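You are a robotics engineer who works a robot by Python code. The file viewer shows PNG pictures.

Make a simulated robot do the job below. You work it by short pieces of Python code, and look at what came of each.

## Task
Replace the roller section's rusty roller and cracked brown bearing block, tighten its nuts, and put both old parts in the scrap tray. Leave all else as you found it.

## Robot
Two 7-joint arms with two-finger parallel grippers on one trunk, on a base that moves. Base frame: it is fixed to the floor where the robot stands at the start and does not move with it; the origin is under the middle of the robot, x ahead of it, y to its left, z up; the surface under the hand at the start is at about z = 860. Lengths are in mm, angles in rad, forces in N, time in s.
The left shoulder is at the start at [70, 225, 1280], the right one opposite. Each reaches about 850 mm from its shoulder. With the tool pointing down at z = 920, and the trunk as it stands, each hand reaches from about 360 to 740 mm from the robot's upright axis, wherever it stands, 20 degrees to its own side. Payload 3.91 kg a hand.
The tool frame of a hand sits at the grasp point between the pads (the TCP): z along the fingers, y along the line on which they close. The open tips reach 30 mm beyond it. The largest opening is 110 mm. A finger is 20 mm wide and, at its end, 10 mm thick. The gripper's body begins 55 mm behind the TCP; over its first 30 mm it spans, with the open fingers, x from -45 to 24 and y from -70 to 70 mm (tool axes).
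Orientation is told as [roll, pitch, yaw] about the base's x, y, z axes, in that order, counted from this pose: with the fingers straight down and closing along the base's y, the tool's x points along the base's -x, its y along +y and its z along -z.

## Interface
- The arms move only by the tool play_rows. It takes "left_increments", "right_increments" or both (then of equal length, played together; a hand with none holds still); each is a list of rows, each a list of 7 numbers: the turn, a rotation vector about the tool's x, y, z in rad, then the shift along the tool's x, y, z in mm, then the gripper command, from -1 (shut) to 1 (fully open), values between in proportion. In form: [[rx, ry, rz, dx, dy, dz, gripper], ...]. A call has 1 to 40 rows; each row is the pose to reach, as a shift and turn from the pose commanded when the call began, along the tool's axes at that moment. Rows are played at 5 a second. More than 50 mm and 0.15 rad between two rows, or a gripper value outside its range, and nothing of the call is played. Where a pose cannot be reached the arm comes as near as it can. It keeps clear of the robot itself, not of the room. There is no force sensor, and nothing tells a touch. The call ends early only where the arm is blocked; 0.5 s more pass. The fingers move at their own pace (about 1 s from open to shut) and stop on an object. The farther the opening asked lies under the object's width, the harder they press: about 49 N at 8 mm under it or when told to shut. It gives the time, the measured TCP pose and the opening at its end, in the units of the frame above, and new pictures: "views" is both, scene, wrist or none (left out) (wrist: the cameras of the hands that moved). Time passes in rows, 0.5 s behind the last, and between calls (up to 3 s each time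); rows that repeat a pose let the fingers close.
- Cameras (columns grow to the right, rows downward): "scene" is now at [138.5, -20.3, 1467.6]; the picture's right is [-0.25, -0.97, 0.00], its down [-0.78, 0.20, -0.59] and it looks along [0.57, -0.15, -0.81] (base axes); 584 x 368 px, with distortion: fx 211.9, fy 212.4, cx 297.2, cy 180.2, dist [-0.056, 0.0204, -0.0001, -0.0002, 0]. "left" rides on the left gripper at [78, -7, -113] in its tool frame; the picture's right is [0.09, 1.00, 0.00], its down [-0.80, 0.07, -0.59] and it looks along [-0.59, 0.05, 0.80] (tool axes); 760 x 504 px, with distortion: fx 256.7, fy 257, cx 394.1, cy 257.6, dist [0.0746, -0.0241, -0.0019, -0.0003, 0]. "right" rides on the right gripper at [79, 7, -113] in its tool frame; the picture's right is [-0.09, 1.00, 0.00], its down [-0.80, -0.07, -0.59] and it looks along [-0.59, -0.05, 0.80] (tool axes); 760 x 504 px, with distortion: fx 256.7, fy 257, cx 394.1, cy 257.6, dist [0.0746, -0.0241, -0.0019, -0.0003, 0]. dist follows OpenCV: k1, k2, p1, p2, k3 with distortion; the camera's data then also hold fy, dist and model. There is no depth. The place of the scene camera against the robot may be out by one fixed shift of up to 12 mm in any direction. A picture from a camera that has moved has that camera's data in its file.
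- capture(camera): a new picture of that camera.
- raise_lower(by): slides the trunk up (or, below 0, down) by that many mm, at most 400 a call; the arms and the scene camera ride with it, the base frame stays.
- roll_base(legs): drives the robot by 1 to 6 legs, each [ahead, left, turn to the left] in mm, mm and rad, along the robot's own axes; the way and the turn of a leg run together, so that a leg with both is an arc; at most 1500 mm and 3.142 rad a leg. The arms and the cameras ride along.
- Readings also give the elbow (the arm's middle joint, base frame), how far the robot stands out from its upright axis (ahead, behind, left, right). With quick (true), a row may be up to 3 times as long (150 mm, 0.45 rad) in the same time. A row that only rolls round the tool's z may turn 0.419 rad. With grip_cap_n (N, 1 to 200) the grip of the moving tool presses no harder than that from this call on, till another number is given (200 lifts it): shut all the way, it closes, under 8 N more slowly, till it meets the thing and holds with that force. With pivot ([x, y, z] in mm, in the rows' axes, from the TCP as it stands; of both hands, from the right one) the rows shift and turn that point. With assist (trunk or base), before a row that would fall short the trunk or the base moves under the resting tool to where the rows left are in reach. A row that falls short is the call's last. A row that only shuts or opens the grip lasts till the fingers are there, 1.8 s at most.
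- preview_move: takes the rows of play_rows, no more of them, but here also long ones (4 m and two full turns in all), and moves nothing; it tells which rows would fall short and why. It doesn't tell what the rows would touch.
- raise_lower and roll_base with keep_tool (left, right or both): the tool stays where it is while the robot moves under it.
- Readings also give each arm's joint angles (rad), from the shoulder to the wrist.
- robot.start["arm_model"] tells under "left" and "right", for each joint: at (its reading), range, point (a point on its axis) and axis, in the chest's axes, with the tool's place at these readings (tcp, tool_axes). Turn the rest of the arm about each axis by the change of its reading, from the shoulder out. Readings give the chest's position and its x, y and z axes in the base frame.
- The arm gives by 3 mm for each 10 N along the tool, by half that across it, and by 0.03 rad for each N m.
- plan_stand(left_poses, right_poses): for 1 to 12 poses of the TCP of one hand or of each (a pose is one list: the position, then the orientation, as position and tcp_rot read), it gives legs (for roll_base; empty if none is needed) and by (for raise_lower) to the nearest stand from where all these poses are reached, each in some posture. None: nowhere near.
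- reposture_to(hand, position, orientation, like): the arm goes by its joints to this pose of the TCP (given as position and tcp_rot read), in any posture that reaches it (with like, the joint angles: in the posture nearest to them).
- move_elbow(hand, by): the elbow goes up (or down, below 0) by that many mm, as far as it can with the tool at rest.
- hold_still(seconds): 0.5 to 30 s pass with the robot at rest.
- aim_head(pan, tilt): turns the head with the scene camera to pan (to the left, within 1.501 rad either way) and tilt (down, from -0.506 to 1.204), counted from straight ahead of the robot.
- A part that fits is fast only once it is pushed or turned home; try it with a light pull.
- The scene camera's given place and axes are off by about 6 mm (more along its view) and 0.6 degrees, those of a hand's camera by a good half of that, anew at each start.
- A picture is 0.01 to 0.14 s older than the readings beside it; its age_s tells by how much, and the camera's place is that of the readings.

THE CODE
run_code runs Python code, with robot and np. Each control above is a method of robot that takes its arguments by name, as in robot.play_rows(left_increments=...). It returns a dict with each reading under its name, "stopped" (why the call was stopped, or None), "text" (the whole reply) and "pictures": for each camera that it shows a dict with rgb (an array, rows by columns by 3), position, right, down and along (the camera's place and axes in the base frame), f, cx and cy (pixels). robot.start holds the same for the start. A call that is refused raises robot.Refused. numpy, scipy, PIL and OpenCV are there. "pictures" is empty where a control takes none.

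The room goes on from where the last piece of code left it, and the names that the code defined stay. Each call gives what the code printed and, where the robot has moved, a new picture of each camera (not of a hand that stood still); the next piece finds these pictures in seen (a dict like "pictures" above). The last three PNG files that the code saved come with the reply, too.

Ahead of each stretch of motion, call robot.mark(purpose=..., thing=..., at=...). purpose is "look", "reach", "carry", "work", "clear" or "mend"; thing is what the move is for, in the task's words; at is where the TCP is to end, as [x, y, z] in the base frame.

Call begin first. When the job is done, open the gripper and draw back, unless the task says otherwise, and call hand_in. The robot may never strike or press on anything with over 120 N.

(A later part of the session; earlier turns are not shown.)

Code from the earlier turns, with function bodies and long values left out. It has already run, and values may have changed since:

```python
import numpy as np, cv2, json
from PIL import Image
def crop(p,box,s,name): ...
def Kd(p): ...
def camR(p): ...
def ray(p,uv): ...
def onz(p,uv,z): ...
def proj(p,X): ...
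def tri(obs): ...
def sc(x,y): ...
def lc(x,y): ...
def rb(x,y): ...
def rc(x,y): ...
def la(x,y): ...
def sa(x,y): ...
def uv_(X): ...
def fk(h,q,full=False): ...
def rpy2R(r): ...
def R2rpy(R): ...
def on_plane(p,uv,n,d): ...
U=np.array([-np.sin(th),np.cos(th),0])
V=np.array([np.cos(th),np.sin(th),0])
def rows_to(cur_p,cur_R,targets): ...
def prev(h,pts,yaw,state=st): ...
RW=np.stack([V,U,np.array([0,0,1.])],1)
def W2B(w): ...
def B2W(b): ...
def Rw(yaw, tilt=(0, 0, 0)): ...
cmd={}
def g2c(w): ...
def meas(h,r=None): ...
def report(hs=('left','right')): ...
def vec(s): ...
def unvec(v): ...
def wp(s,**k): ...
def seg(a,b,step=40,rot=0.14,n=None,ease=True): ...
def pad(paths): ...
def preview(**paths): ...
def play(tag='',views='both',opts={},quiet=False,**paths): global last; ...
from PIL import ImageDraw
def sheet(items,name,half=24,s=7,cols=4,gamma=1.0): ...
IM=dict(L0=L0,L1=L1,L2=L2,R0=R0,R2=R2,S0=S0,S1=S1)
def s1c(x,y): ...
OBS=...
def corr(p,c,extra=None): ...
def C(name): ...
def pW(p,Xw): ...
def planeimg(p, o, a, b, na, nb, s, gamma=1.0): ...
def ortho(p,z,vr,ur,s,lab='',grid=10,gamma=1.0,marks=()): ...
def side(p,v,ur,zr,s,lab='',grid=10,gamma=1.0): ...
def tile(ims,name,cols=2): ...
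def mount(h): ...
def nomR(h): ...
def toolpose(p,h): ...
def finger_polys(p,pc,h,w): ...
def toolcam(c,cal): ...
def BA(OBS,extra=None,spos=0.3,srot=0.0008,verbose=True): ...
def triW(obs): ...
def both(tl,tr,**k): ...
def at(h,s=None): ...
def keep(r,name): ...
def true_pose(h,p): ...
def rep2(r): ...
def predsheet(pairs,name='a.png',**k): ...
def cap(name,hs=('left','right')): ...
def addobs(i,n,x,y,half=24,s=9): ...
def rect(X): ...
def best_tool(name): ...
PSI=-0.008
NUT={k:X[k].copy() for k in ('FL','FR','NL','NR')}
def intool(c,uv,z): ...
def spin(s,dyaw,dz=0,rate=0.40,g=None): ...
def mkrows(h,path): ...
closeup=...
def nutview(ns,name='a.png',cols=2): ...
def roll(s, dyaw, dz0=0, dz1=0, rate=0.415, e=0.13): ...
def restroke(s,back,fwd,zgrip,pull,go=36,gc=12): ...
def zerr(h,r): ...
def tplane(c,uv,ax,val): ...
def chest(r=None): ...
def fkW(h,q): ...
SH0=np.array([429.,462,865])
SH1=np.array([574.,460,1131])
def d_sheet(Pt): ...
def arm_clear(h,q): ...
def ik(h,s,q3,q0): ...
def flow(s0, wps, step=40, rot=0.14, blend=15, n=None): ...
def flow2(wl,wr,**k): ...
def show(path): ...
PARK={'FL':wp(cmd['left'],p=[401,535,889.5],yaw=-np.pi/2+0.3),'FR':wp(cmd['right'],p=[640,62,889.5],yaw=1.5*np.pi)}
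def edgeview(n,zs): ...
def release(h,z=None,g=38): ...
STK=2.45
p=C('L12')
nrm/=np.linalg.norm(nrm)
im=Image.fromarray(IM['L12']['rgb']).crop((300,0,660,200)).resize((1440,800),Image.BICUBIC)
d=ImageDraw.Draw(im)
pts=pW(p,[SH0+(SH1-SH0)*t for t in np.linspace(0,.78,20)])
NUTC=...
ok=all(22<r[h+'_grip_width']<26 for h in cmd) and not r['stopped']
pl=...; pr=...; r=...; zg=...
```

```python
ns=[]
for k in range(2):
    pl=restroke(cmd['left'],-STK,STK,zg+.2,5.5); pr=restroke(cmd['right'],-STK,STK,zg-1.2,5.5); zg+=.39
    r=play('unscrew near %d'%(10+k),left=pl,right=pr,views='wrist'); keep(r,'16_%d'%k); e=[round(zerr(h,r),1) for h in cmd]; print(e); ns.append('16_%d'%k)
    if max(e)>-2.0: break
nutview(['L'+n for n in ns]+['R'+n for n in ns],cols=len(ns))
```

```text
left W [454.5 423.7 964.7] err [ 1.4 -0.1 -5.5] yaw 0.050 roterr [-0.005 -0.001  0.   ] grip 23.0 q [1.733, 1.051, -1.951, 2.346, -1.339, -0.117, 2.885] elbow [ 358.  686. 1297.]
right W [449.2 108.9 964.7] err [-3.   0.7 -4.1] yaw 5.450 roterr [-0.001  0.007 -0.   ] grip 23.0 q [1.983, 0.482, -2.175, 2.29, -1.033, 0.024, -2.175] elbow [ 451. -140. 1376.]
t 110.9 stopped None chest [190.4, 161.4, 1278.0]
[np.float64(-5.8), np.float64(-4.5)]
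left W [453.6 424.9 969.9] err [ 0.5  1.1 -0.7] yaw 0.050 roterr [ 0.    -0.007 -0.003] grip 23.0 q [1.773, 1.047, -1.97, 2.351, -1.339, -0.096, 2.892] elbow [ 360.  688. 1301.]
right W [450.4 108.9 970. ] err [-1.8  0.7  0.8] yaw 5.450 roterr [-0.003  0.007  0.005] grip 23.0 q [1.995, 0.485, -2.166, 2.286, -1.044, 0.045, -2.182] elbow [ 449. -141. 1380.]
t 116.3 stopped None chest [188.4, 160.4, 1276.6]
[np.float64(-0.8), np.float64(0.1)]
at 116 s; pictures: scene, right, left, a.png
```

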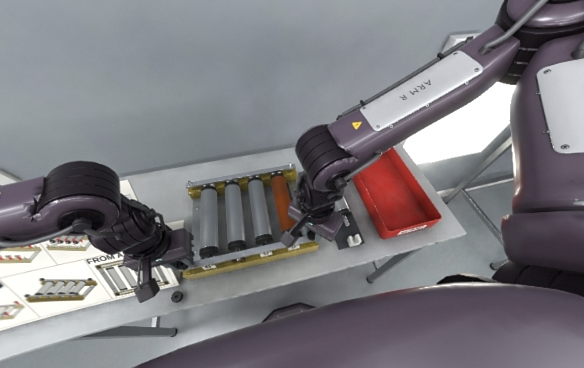

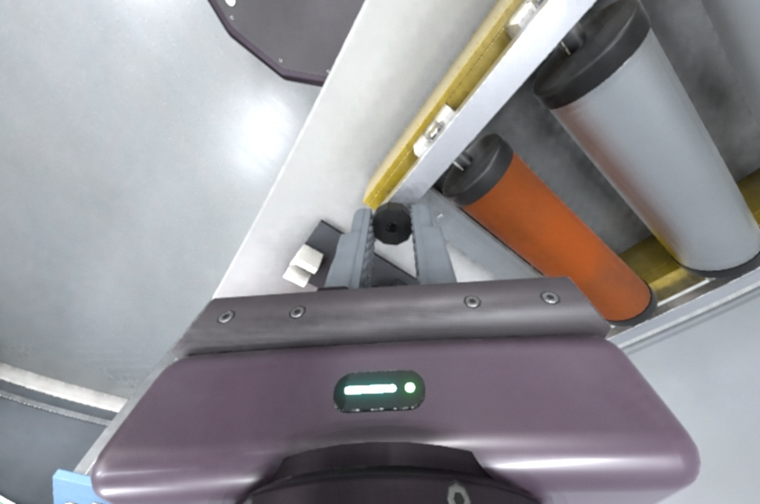

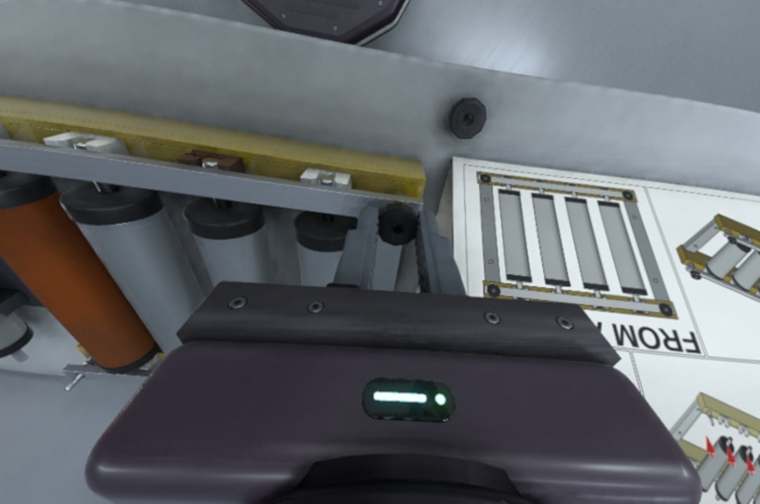

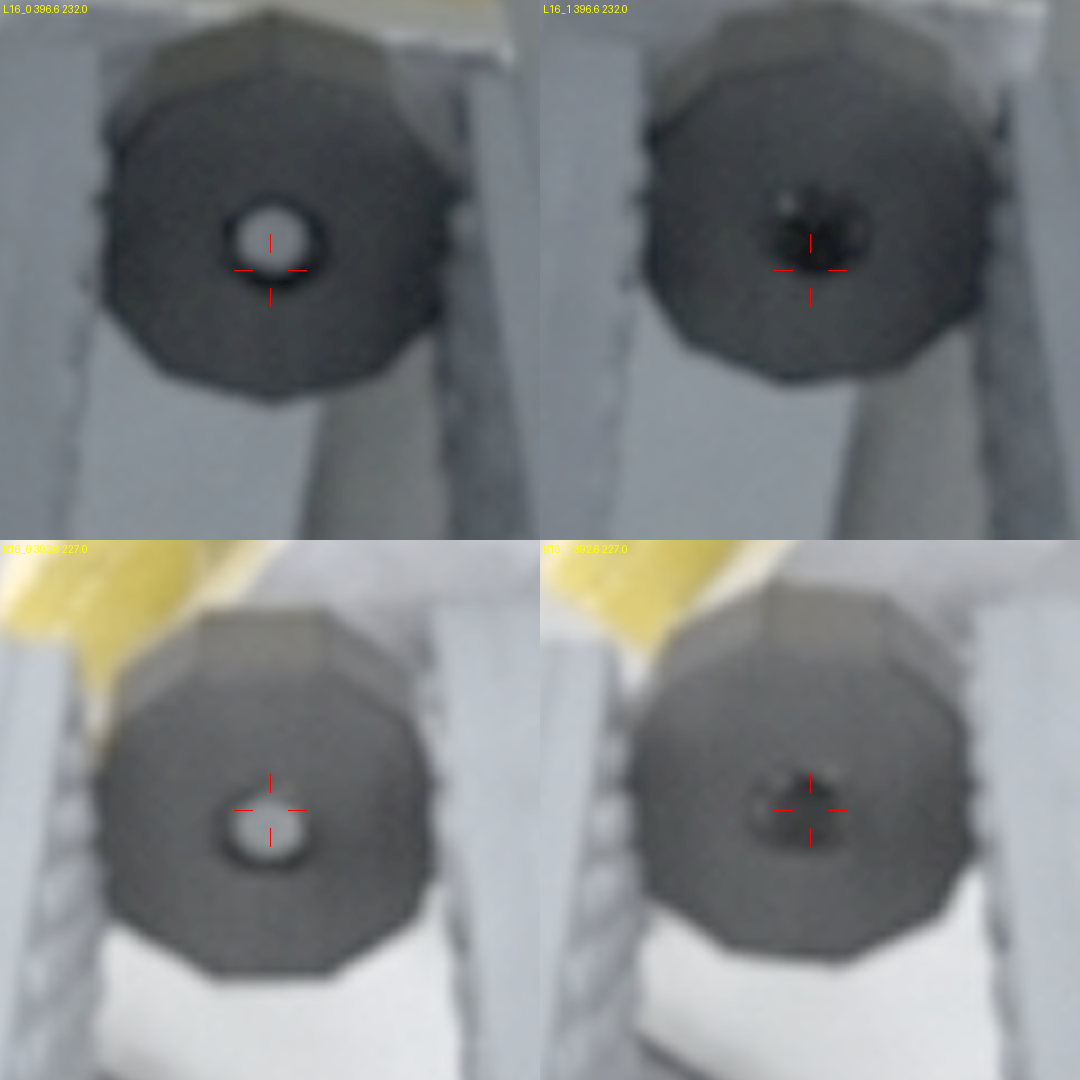

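```python
L=cmd['left'];R=cmd['right']
PARK['NL']=wp(L,p=[402,392,892.5],yaw=-0.35); PARK['NR']=wp(R,p=[525,62,892.3],yaw=1.5*np.pi)
wl=[wp(L,z=992,step=10,blend=8),wp(PARK['NL'],z=985,blend=15),wp(PARK['NL'],z=905,blend=1),wp(PARK['NL'],step=8)]
wr=[wp(R,z=992,step=10,blend=8),wp(PARK['NR'],z=985,blend=15),wp(PARK['NR'],z=905,blend=1),wp(PARK['NR'],step=8)]
pp=flow2(wl,wr); txt=preview(**pp); print(len(pp['left']),txt)
if txt.startswith('every'):
    robot.mark(purpose='carry',thing='near nuts',at=at('left',PARK['NL']))
    r=play('park near nuts',**pp); keep(r,'17'); print([round(zerr(h,r),1) for h in cmd]); rep2(r)
    nutview(['L16_1','L17','R16_1','R17'])
```

```text
12 every row is in reach
left W [401.9 392.2 893.9] err [-0.1  0.2  1.4] yaw -0.350 roterr [-0.001 -0.001 -0.005] grip 23.0 q [1.583, 0.887, -2.129, 2.349, -1.155, -0.374, 2.597] elbow [ 398.  659. 1267.]
right W [523.5  61.6 893.9] err [-1.5 -0.4  1.6] yaw 4.712 roterr [-0.002 -0.     0.002] grip 23.0 q [1.719, 0.614, -2.175, 1.967, -1.047, -0.084, -1.847] elbow [ 449. -174. 1305.]
t 119.6 stopped None chest [187.7, 160.9, 1277.6]
[np.float64(1.5), np.float64(0.7)]
 cam-derived left [401.8 392.6 894. ] err [-0.2  0.6  1.5] rot [ 2.  0. -6.]
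 cam-derived right [522.5  62.5 892.2] err [-2.5  0.5 -0.1] rot [-3.  0.  5.]
at 120 s; pictures: scene, right, left, a.png
```

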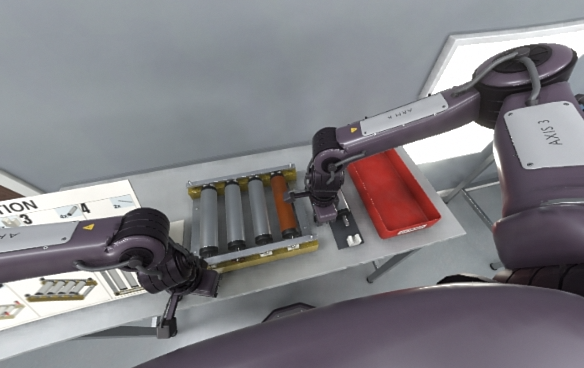

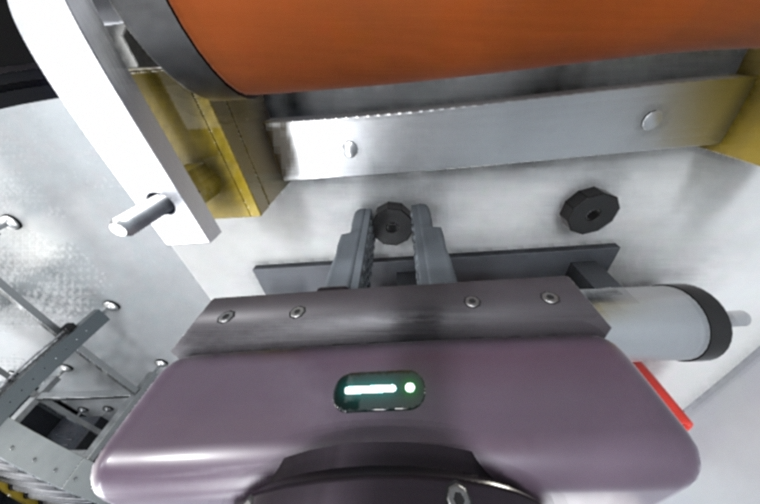

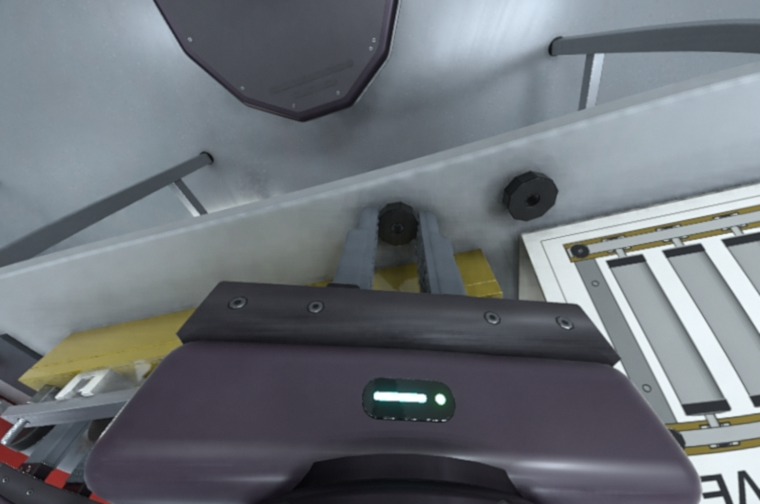

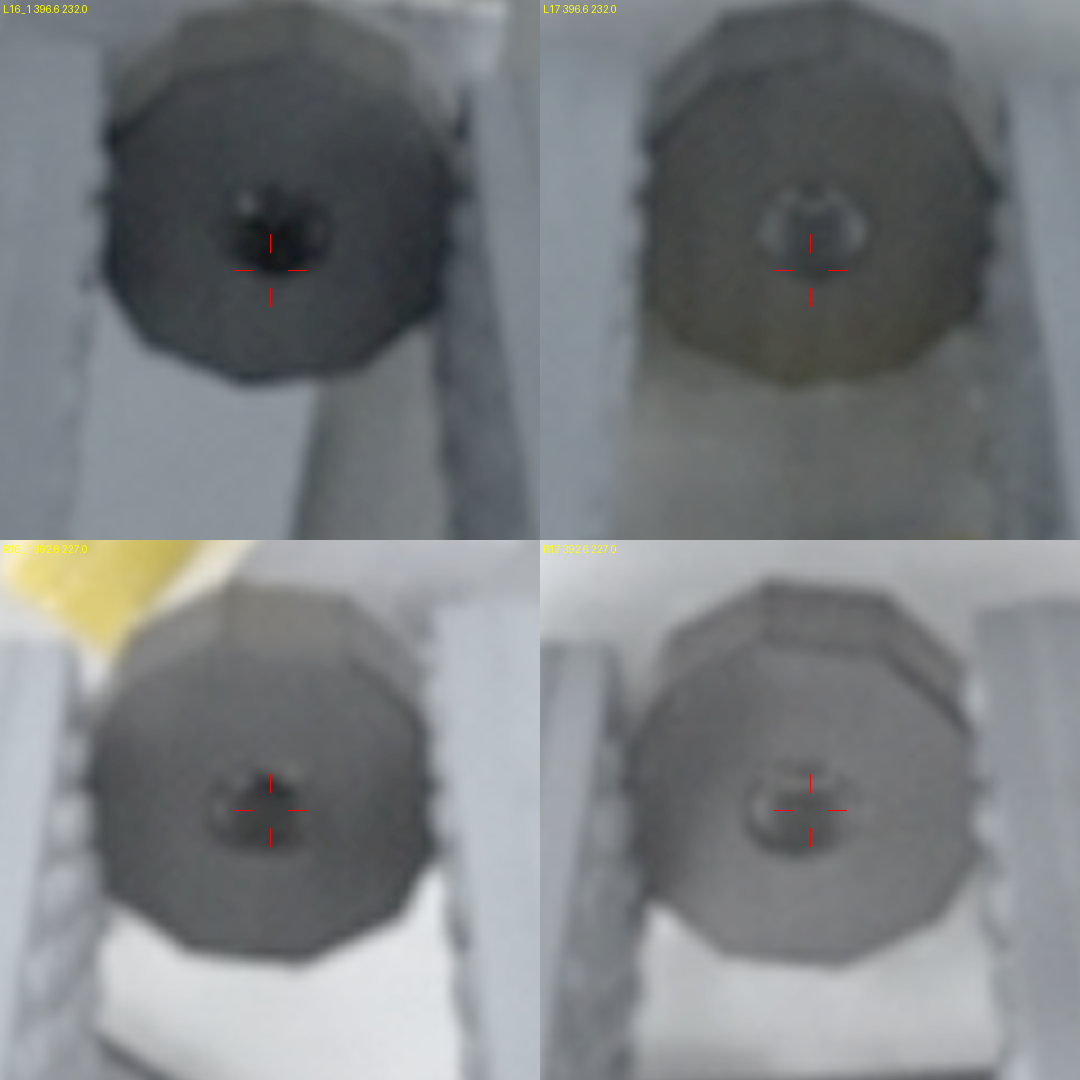

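```python
BARC={'F':(NUT['FL'][:2]+NUT['FR'][:2])/2,'N':(NUT['NL'][:2]+NUT['NR'][:2])/2}; print(BARC)
pl=release('left'); pr=release('right')
tl=wp(pl[-1],p=[*BARC['F'],992],yaw=-np.pi/2+PSI,g=30); tr=wp(pr[-1],p=[BARC['N'][0]+1.5,BARC['N'][1],992],yaw=1.5*np.pi+PSI,g=30)
pl+=flow(pl[-1],[wp(pl[-1],z=995,step=30,blend=15),wp(pl[-1],p=[540,325,1000],yaw=-0.8,g=34,blend=60),tl])
pr+=flow(pr[-1],[wp(pr[-1],z=995,step=18,blend=15),wp(tr,step=24)],n=len(pl)-1)
for a,b in zip(pl,pr): print(a['p'].round(0),round(a['yaw'],2),b['p'].round(0))
txt=preview(left=pl,right=pr); print(len(pl),txt)
if txt.startswith('every'):
    robot.mark(purpose='reach',thing='keeper bars',at=at('left',tl))
    r=play('hover bars',left=pl,right=pr); keep(r,'18'); rep2(r)
    crop(IM['R17'],(60,100,300,270),5,'a.png')
```

```text
{'F': array([702.28415676, 263.93872664]), 'N': array([452.60729064, 265.73293045])}
[402. 392. 892.] -0.35 [525.  62. 892.]
[402. 392. 907.] -0.35 [525.  62. 902.]
[402. 392. 936.] -0.35 [525.  62. 922.]
[402. 392. 965.] -0.35 [525.  62. 942.]
[407. 390. 993.] -0.37 [525.  62. 962.]
[441. 373. 996.] -0.48 [525.  62. 982.]
[475. 356. 998.] -0.59 [520.  77. 995.]
[510. 340. 999.] -0.71 [511. 102. 994.]
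[544. 325. 999.] -0.84 [502. 128. 994.]
[576. 312. 998.] -0.97 [493. 153. 994.]
[604. 301. 997.] -1.11 [485. 178. 993.]
[632. 290. 995.] -1.24 [476. 203. 993.]
[660. 280. 994.] -1.38 [467. 228. 993.]
[688. 269. 993.] -1.51 [458. 253. 992.]
[702. 264. 992.] -1.58 [454. 266. 992.]
15 every row is in reach
left W [699.7 264.3 993.9] err [-2.6  0.4  1.9] yaw -1.579 roterr [-0.004  0.    -0.003] grip 30.9 q [1.847, 0.11, -2.154, 1.201, -1.136, 0.449, 1.098] elbow [ 487.  452. 1352.]
right W [453.6 265.7 993.6] err [-0.5 -0.   1.6] yaw 4.704 roterr [-0.004  0.007 -0.002] grip 29.8 q [1.841, 0.024, -1.862, 1.92, -1.215, 0.162, -1.246] elbow [ 486.   -3. 1356.]
t 124.2 stopped None chest [188.2, 159.6, 1280.4]
 cam-derived left [701.4 265.6 993.5] err [-0.9  1.6  1.5] rot [-6. -1. -4.]
 cam-derived right [453.9 265.3 992.4] err [-0.2 -0.5  0.4] rot [-2.  6.  0.]
at 124 s; pictures: scene, right, left, a.png
```

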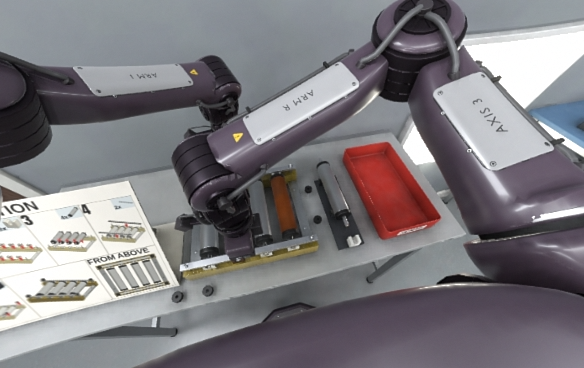

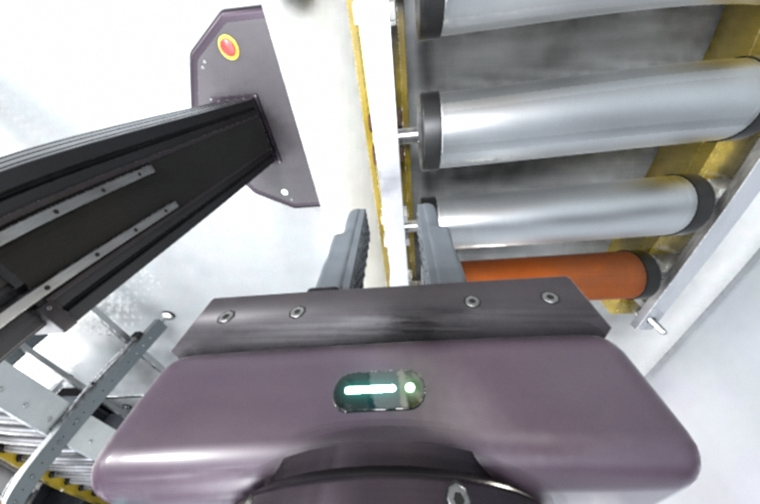

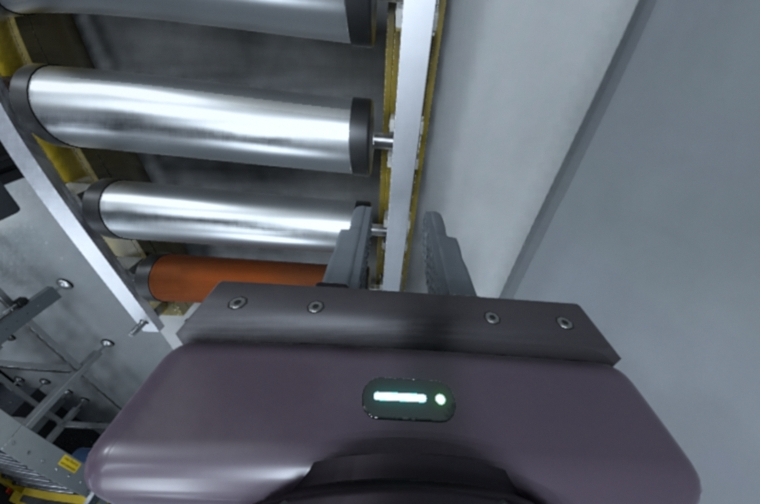

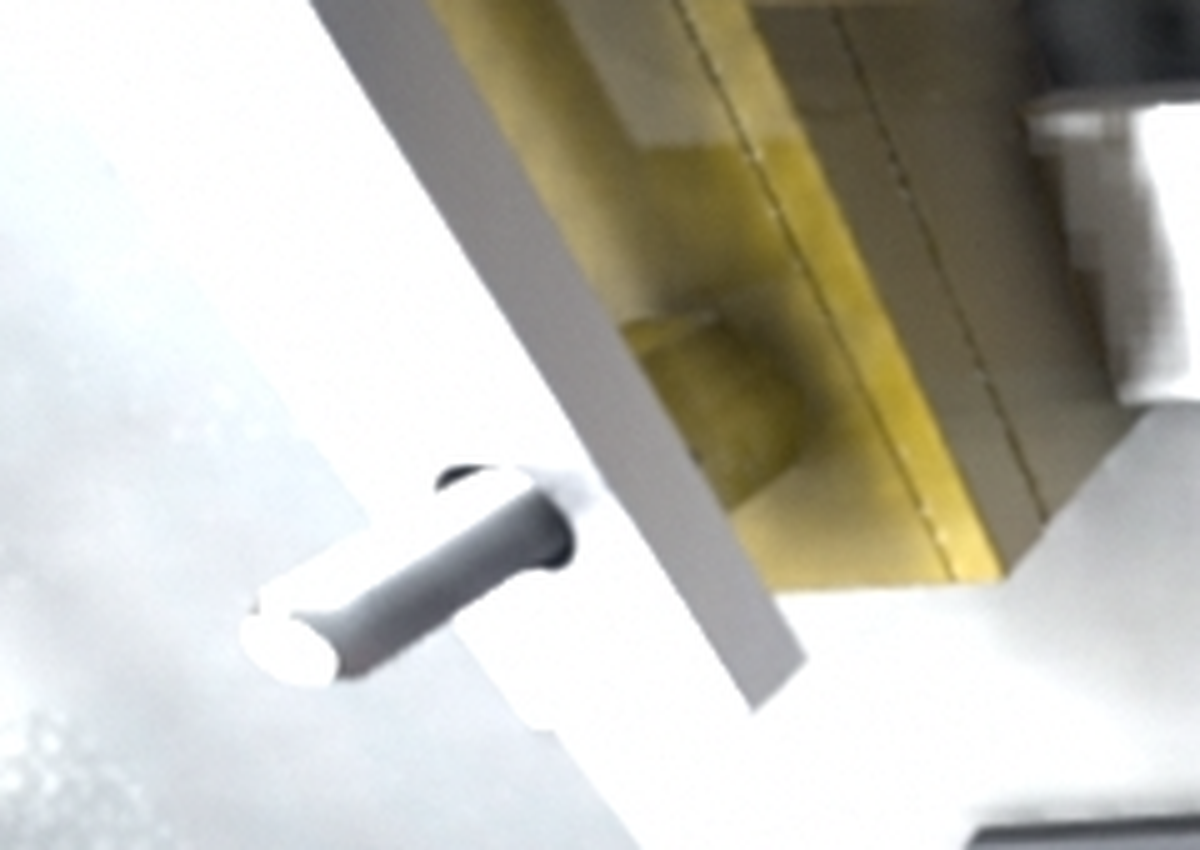

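```python
pairs=[('R11','bRN'),('R11','bRF'),('R17','bRN'),('R17','bRF'),('R12','bRN'),('L12','bLN'),('L4','bLF'),('L4','bLN'),('L5','bLF'),('R4','bRF'),('R5','bRF'),('R5','bRN')]
predsheet(pairs,half=16,s=9,cols=4,gamma=1.3)
predsheet([('L12','NL'),('R12','NR'),('R12','NL'),('L4','FL'),('R4','FR')],'b.png',half=24,s=9,cols=3,gamma=.6)
```

```text
at 124 s; pictures: a.png, b.png
```

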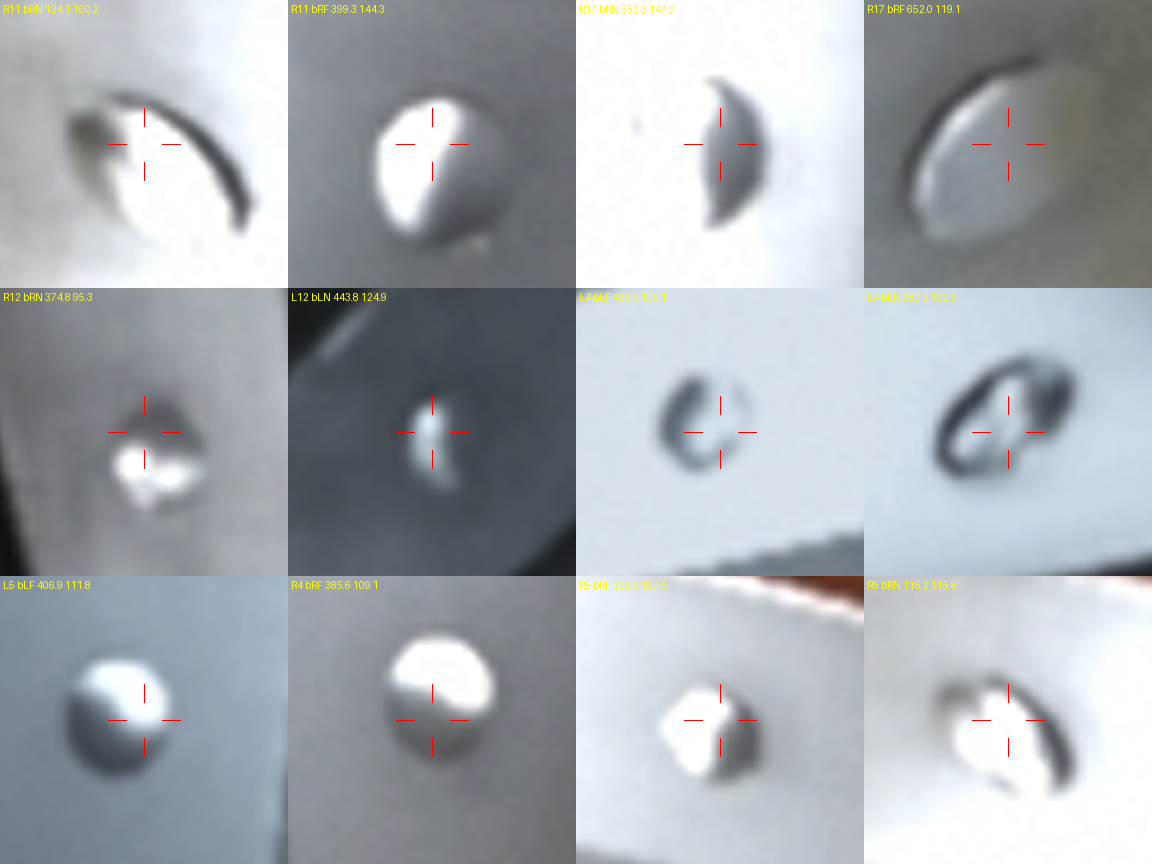

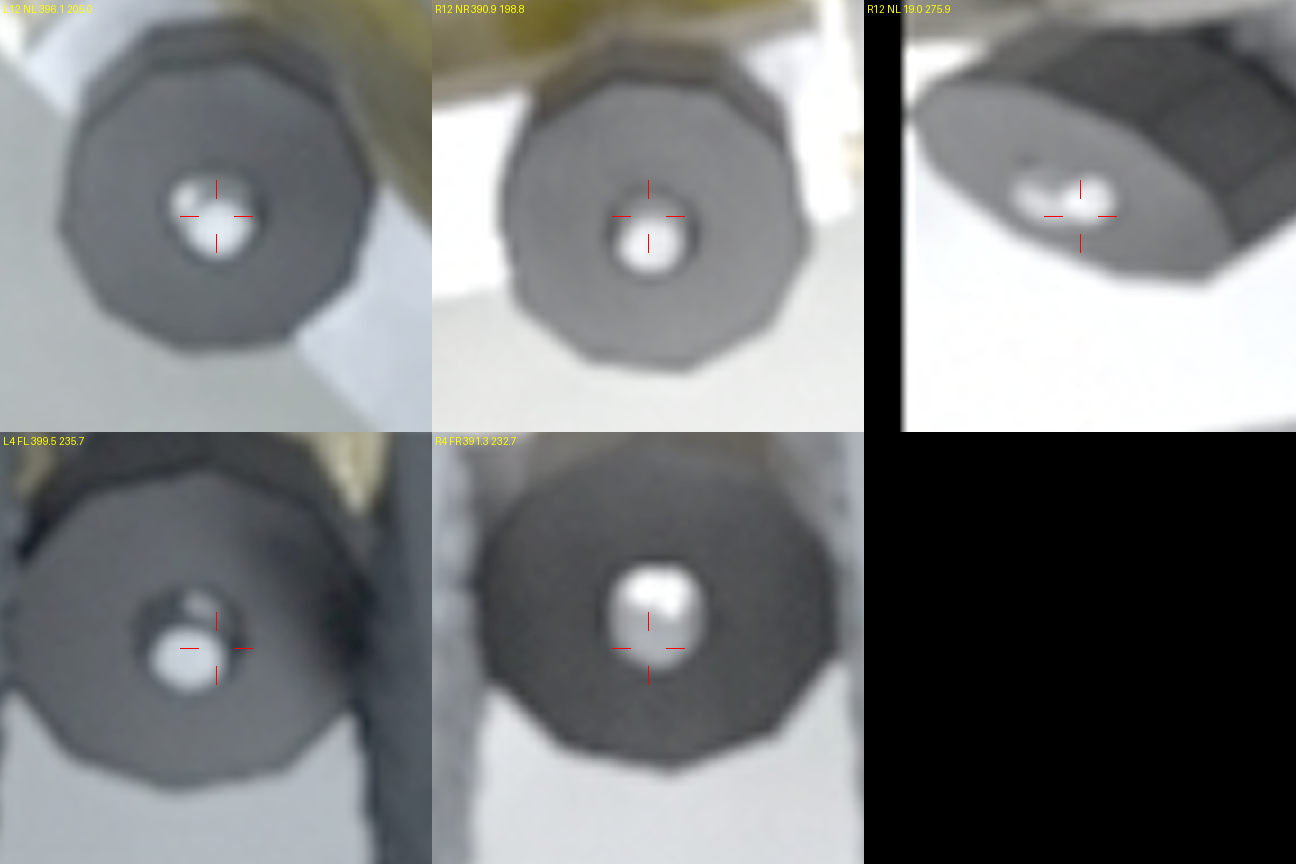

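```python
for (i,n),xy in zip(pairs,[(158,172),(444,168),(698,152),(1008,148),(159,455),(446,446),(706,424),(1006,416),(118,718),(440,698),(712,734),(1005,737)]): addobs(i,n,*xy,half=16,s=9)
for i,n,xy in [('L12','NL',(219,208)),('R12','NR',(653,227)),('R12','NL',(1062,188)),('L4','FL',(190,633)),('R4','FR',(656,612))]: addobs(i,n,*xy)
def r11(x,y): return (470+x/6-.42,100+y/6-.42)
def r17(x,y): return (60+x/5-.4,100+y/5-.4)
OBS+=[('R11','sFR',r11(862,578)),('R17','sNR',r17(287,650)),('R11','hFR',r11(648,467)),('R17','hNR',r17(505,517))]
def rect2(X):
    r=rect(X)
    for k in ('FR','NR'):
        r+=[(X['s'+k]-X[k])[:2]/.15,(X['h'+k]-X[k])[:2]/.4]
    r+=[(X['sFR'][2]-X['sNR'][2])/.1,(X['hFR'][2]-X['hNR'][2])/.1,(X['sFR'][2]-X['FR'][2]-2.8)/.5]
    return r
X=BA(OBS,rect2,spos=1.0,srot=0.002)
def onv(n,uv,v): return B2W(on_plane(C(n),uv,V,v)).round(1)
def onu(n,uv,u): return B2W(on_plane(C(n),uv,U,u)).round(1)
def onzW(n,uv,z): return B2W(onz(C(n),uv,z)).round(1)
zt=X['hFR'][2]
a=onzW('R11',r11(413,740),zt);print('far bar corners',a,onzW('R11',r11(692,720),zt),'bottom',onv('R11',r11(358,680),a[0]),onu('R11',r11(358,680),a[1]))
a=onzW('R17',r17(755,712),zt);print('near bar corners',a,onzW('R17',r17(535,730),zt),'bottom',onv('R17',r17(806,657),a[0]),onu('R17',r17(806,657),a[1]))
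print('rail corner',[onv('R11',r11(143,612),X['FR'][0]-w) for w in (15,16,17)],[onv('R17',r17(1005,578),X['NR'][0]+w) for w in (15,16,17)])
tile([ortho(C('L18'),927,(670,730),(215,375),8,'L18',gamma=.8),ortho(C('R18'),927,(425,485),(215,375),8,'R18',gamma=1.5)],'a.png',1)
```

```text
L [ 0.09 -0.74  0.42] [ -0.1 -11.5   1.9] sd [0.5 0.5 0.7] [2.4 2.2 1.8]
R [ 0.92  2.3  -0.47] [-0.6  2.1 -1.9] sd [0.5 0.5 0.7] [2.3 2.  1.8]
S [-5.49  8.45  4.53] [-0.3  4.6 -1.1] sd [3.6 3.4 2.4] [5.  5.3 3.3]
L finger res [-0.2  0.5 -0.3  0.6 -0.8  0.2 -0.6  0.5]
R finger res [ 1.  -0.3  1.4  0.4 -0.1 -0.4 -0.8  0.7]
FL [703.6 421.3 939.4] sd [0.5 0.5 0.8]
FR [700.7 105.7 939.3] sd [0.5 0.4 0.8]
NL [454.2 423.5 939.5] sd [0.5 0.5 0.8]
NR [451.3 107.9 939.6] sd [0.5 0.5 0.8]
bLF [648.9 422.1 869.8] sd [0.5 0.5 0.9]
bLN [508.6 423.3 869.8] sd [0.6 0.6 0.9]
bRF [645.6 106.4 869.9] sd [0.5 0.4 0.9]
bRN [505.8 107.3 869.7] sd [0.5 0.5 0.9]
hFR [700.8 105.3 925.6] sd [0.6 0.5 0.9]
hNR [451.5 108.  925.6] sd [0.6 0.5 0.9]
sFR [700.7 105.8 942. ] sd [0.5 0.5 0.8]
sNR [451.3 107.9 942. ] sd [0.5 0.5 0.8]
rms 0.25 worst [(('R2', 'bRF'), array([-0.5,  1. ])), (('L1', 'NL'), array([ 0.1, -0.7])), (('R12', 'NL'), array([0.2, 0.6])), (('L1', 'NR'), array([ 0.5, -0.5]))]
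far bar corners [693.   89.6 925.6] [708.5  89.5 925.6] bottom [693.   89.7 917.8] [693.1  89.6 917.7]
near bar corners [459.5  92.4 925.6] [443.5  92.  925.6] bottom [459.5  92.7 918.5] [459.   92.4 917.8]
rail corner [array([685.7,  86.7, 899.3]), array([684.7,  88. , 902. ]), array([683.7,  89.3, 904.6])] [array([466.3,  89.9, 900.9]), array([467.3,  90.7, 902.5]), array([468.3,  91.5, 904.2])]
at 124 s; pictures: a.png
```

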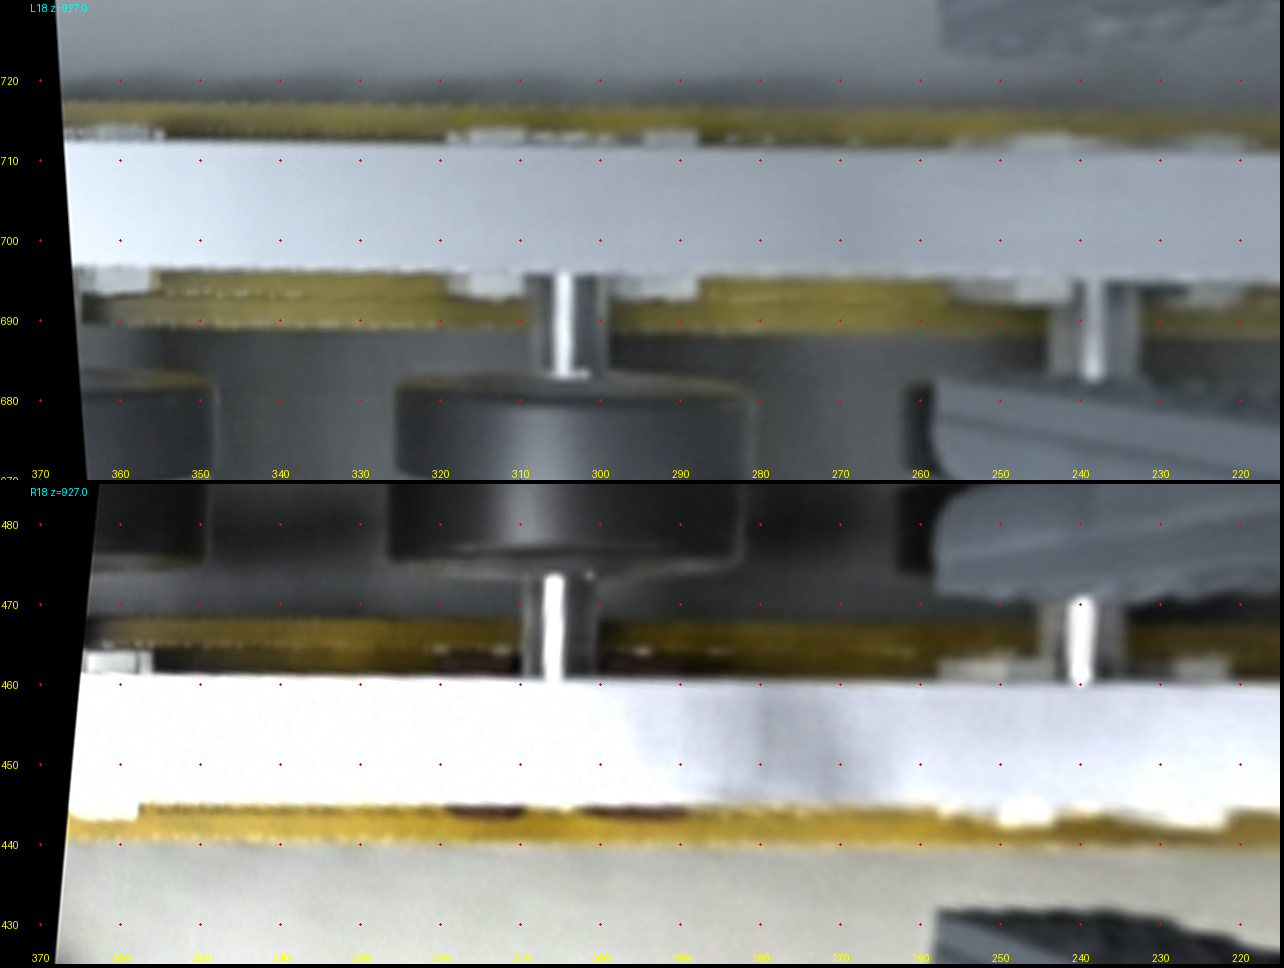

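```python
PSI=-0.009
tl=wp(cmd['left'],p=cmd['left']['p']+[2.0,-0.8,0],g=26); tl=wp(tl,z=947.6)
tr=wp(cmd['right'],p=cmd['right']['p']+[-1.4,0.3,0],g=26); tr=wp(tr,z=947.8)
pp=both(tl,tr,step=15)
for h in pp: pp[h]+=[pp[h][-1],wp(pp[h][-1],g=4)]
robot.mark(purpose='reach',thing='keeper bars',at=at('left',tl))
r=play('grip bars',**pp); keep(r,'19'); rep2(r)
BAR_SEAT={h:dict(cmd[h]) for h in cmd}
closeup(['L19','R19'],box=(300,0,500,300),s=4,g=1)
```

```text
left W [702.8 263.2 947.9] err [-1.5  0.1  0.3] yaw -1.579 roterr [ 0.002  0.003 -0.002] grip 15.2 q [1.751, 0.072, -2.182, 1.124, -1.093, 0.408, 1.086] elbow [ 494.  440. 1323.]
right W [453.1 265.4 949.2] err [ 0.3 -0.6  1.4] yaw 4.704 roterr [-0.    -0.003  0.   ] grip 15.3 q [1.761, -0.005, -1.946, 1.887, -1.157, 0.061, -1.262] elbow [ 493.    5. 1330.]
t 126.0 stopped None chest [188.3, 159.7, 1280.4]
 cam-derived left [702.9 263.9 948.8] err [-1.4  0.7  1.2] rot [ 2.  3. -4.]
 cam-derived right [451.6 264.7 948.9] err [-1.1 -1.3  1.1] rot [ 2. -4.  3.]
at 126 s; pictures: scene, right, left, a.png
```

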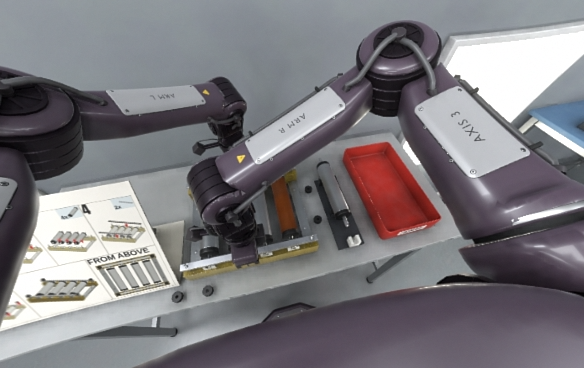

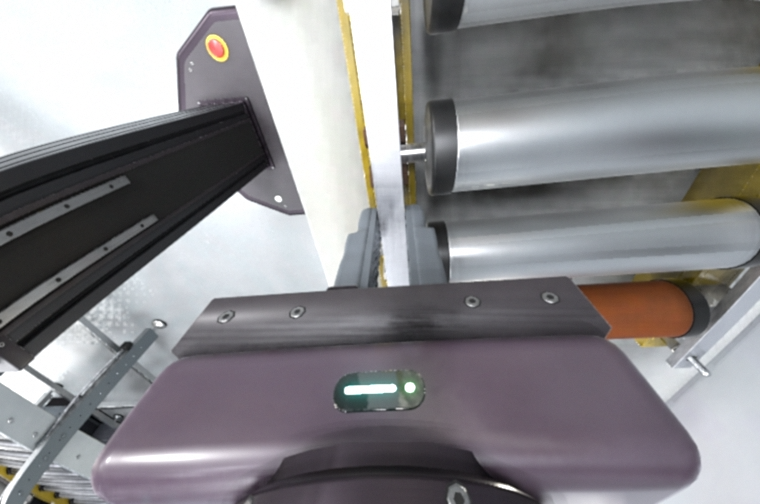

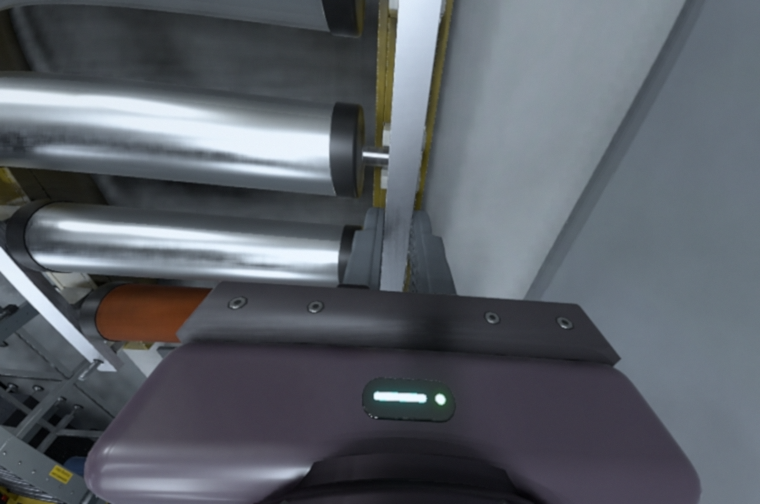

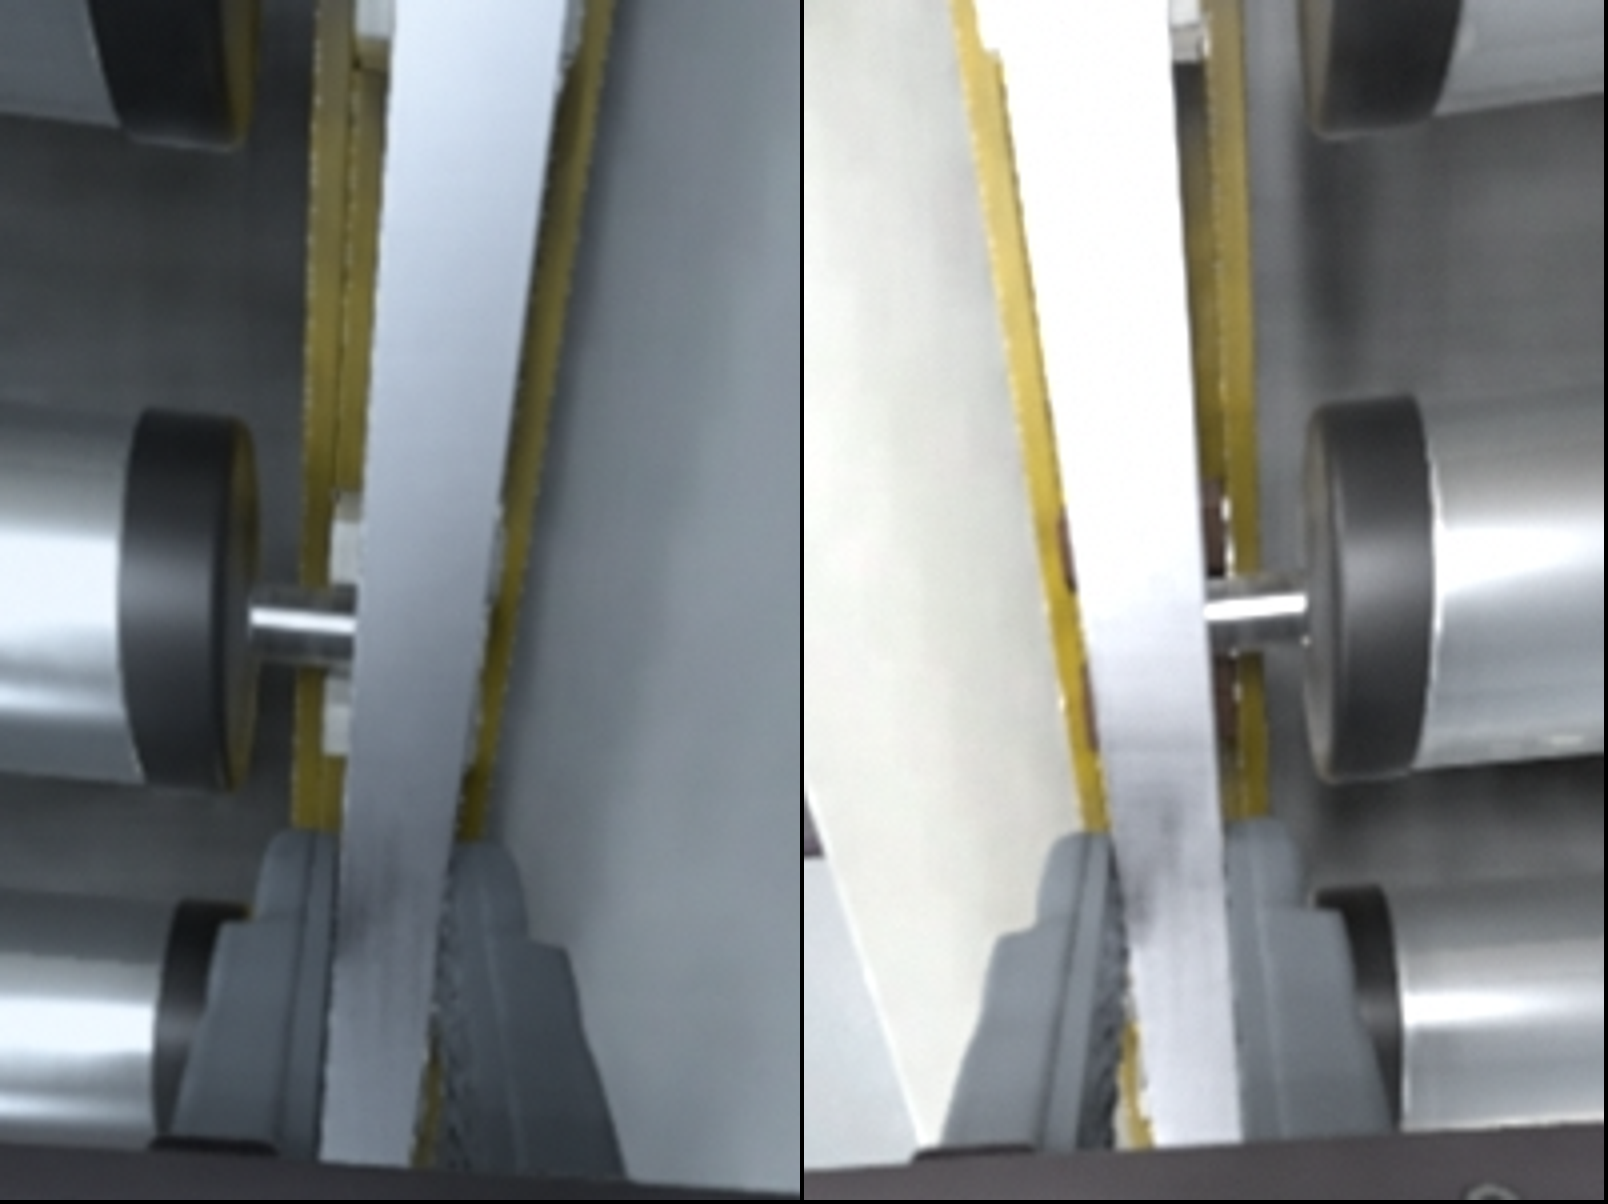

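```python
pp=both(wp(cmd['left'],dp=[0,0,32]),wp(cmd['right'],dp=[0,0,32]),step=8)
robot.mark(purpose='carry',thing='keeper bars',at=at('left',wp(cmd['left'],p=[752,264,888.5])))
r=play('lift bars',**pp); keep(r,'20'); rep2(r)
sheet([('L19',IM['L19'],(105,365)),('L20',IM['L20'],(125,345)),('R19',IM['R19'],(690,362)),('R20',IM['R20'],(670,345))],'a.png',half=50,s=6,cols=2)
```

```text
left W [702.  260.6 977.9] err [-2.2 -2.6 -1.7] yaw -1.579 roterr [ 0.002  0.003 -0.002] grip 15.2 q [1.812, 0.079, -2.173, 1.155, -1.121, 0.445, 1.093] elbow [ 490.  445. 1341.]
right W [452.7 266.1 982.4] err [0.  0.  2.6] yaw 4.704 roterr [-0.    -0.003  0.   ] grip 15.2 q [1.813, 0.016, -1.885, 1.92, -1.201, 0.119, -1.243] elbow [ 491.   -2. 1349.]
t 127.5 stopped None chest [188.9, 159.9, 1281.2]
 cam-derived left [704.3 261.1 978.6] err [-0.  -2.1 -1. ] rot [ 2.  3. -6.]
 cam-derived right [451.6 264.9 980.7] err [-1.1 -1.1  0.9] rot [ 1. -0.  1.]
at 127 s; pictures: scene, right, left, a.png
```

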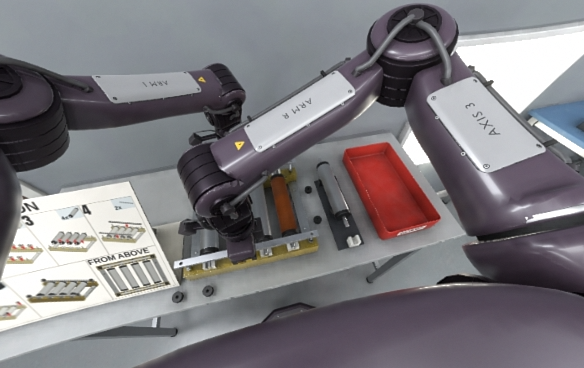

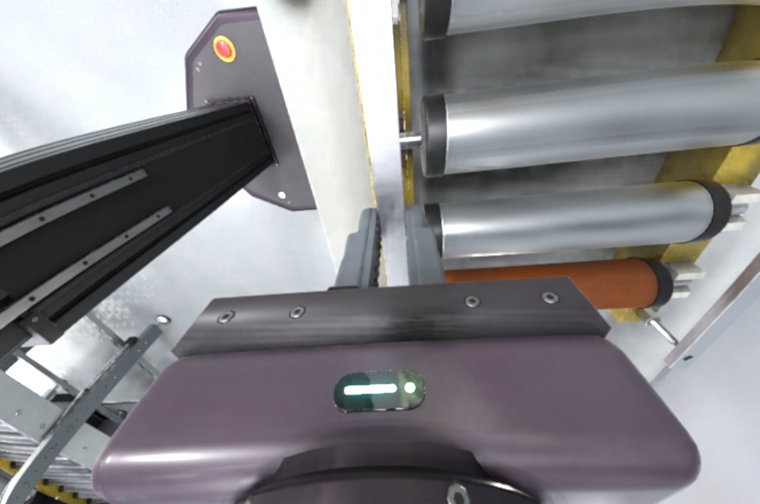

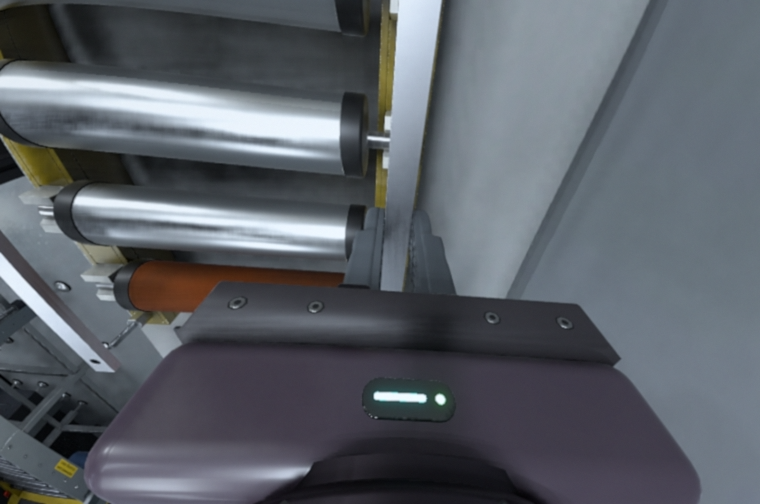

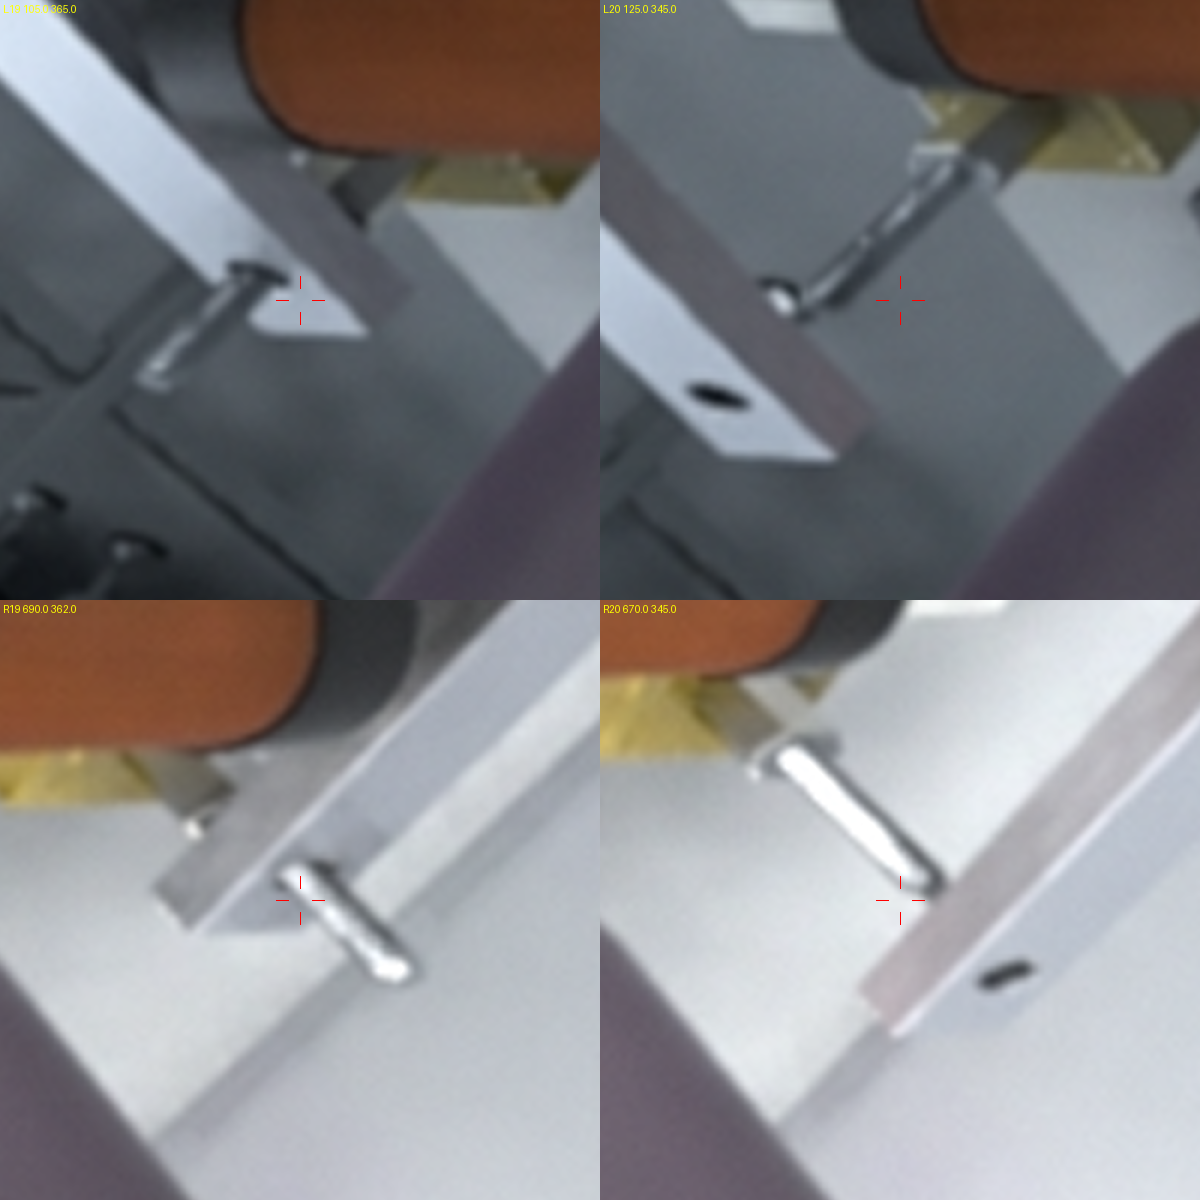

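```python
L=cmd['left'];R=cmd['right']
PARK['FB']=wp(L,p=[754,L['p'][1],888.6]); PARK['NB']=wp(R,p=[403,188,888.4])
wl=[wp(PARK['FB'],z=981,blend=15,step=25),wp(PARK['FB'],z=902,blend=1,step=30),wp(PARK['FB'],step=7)]
wr=[wp(PARK['NB'],z=981,blend=15,step=30),wp(PARK['NB'],z=902,blend=1,step=30),wp(PARK['NB'],step=7)]
pp=flow2(wl,wr); txt=preview(**pp); print(len(pp['left']),txt)
if txt.startswith('every'):
    r=play('park bars',**pp); keep(r,'21'); print([round(zerr(h,r),1) for h in cmd]); rep2(r)
```

```text
9 every row is in reach
left W [754.4 261.4 889.5] err [ 0.4 -1.8  0.9] yaw -1.579 roterr [ 0.002 -0.    -0.001] grip 15.2 q [1.52, -0.183, -2.398, 0.546, -1.016, 0.637, 0.929] elbow [ 486.  368. 1251.]
right W [400.5 187.3 891.4] err [-2.5 -0.7  3. ] yaw 4.704 roterr [-0.003  0.006  0.001] grip 15.2 q [1.655, 0.15, -2.115, 2.108, -1.066, -0.187, -1.243] elbow [ 497.  -40. 1295.]
t 129.6 stopped None chest [187.3, 160.3, 1279.9]
[np.float64(1.8), np.float64(1.6)]
 cam-derived left [756.1 260.5 891.4] err [ 2.1 -2.6  2.8] rot [-1.  0. -1.]
 cam-derived right [400.7 187.2 888.5] err [-2.3 -0.8  0.1] rot [-1.  5. -0.]
at 130 s; pictures: scene, right, left
```

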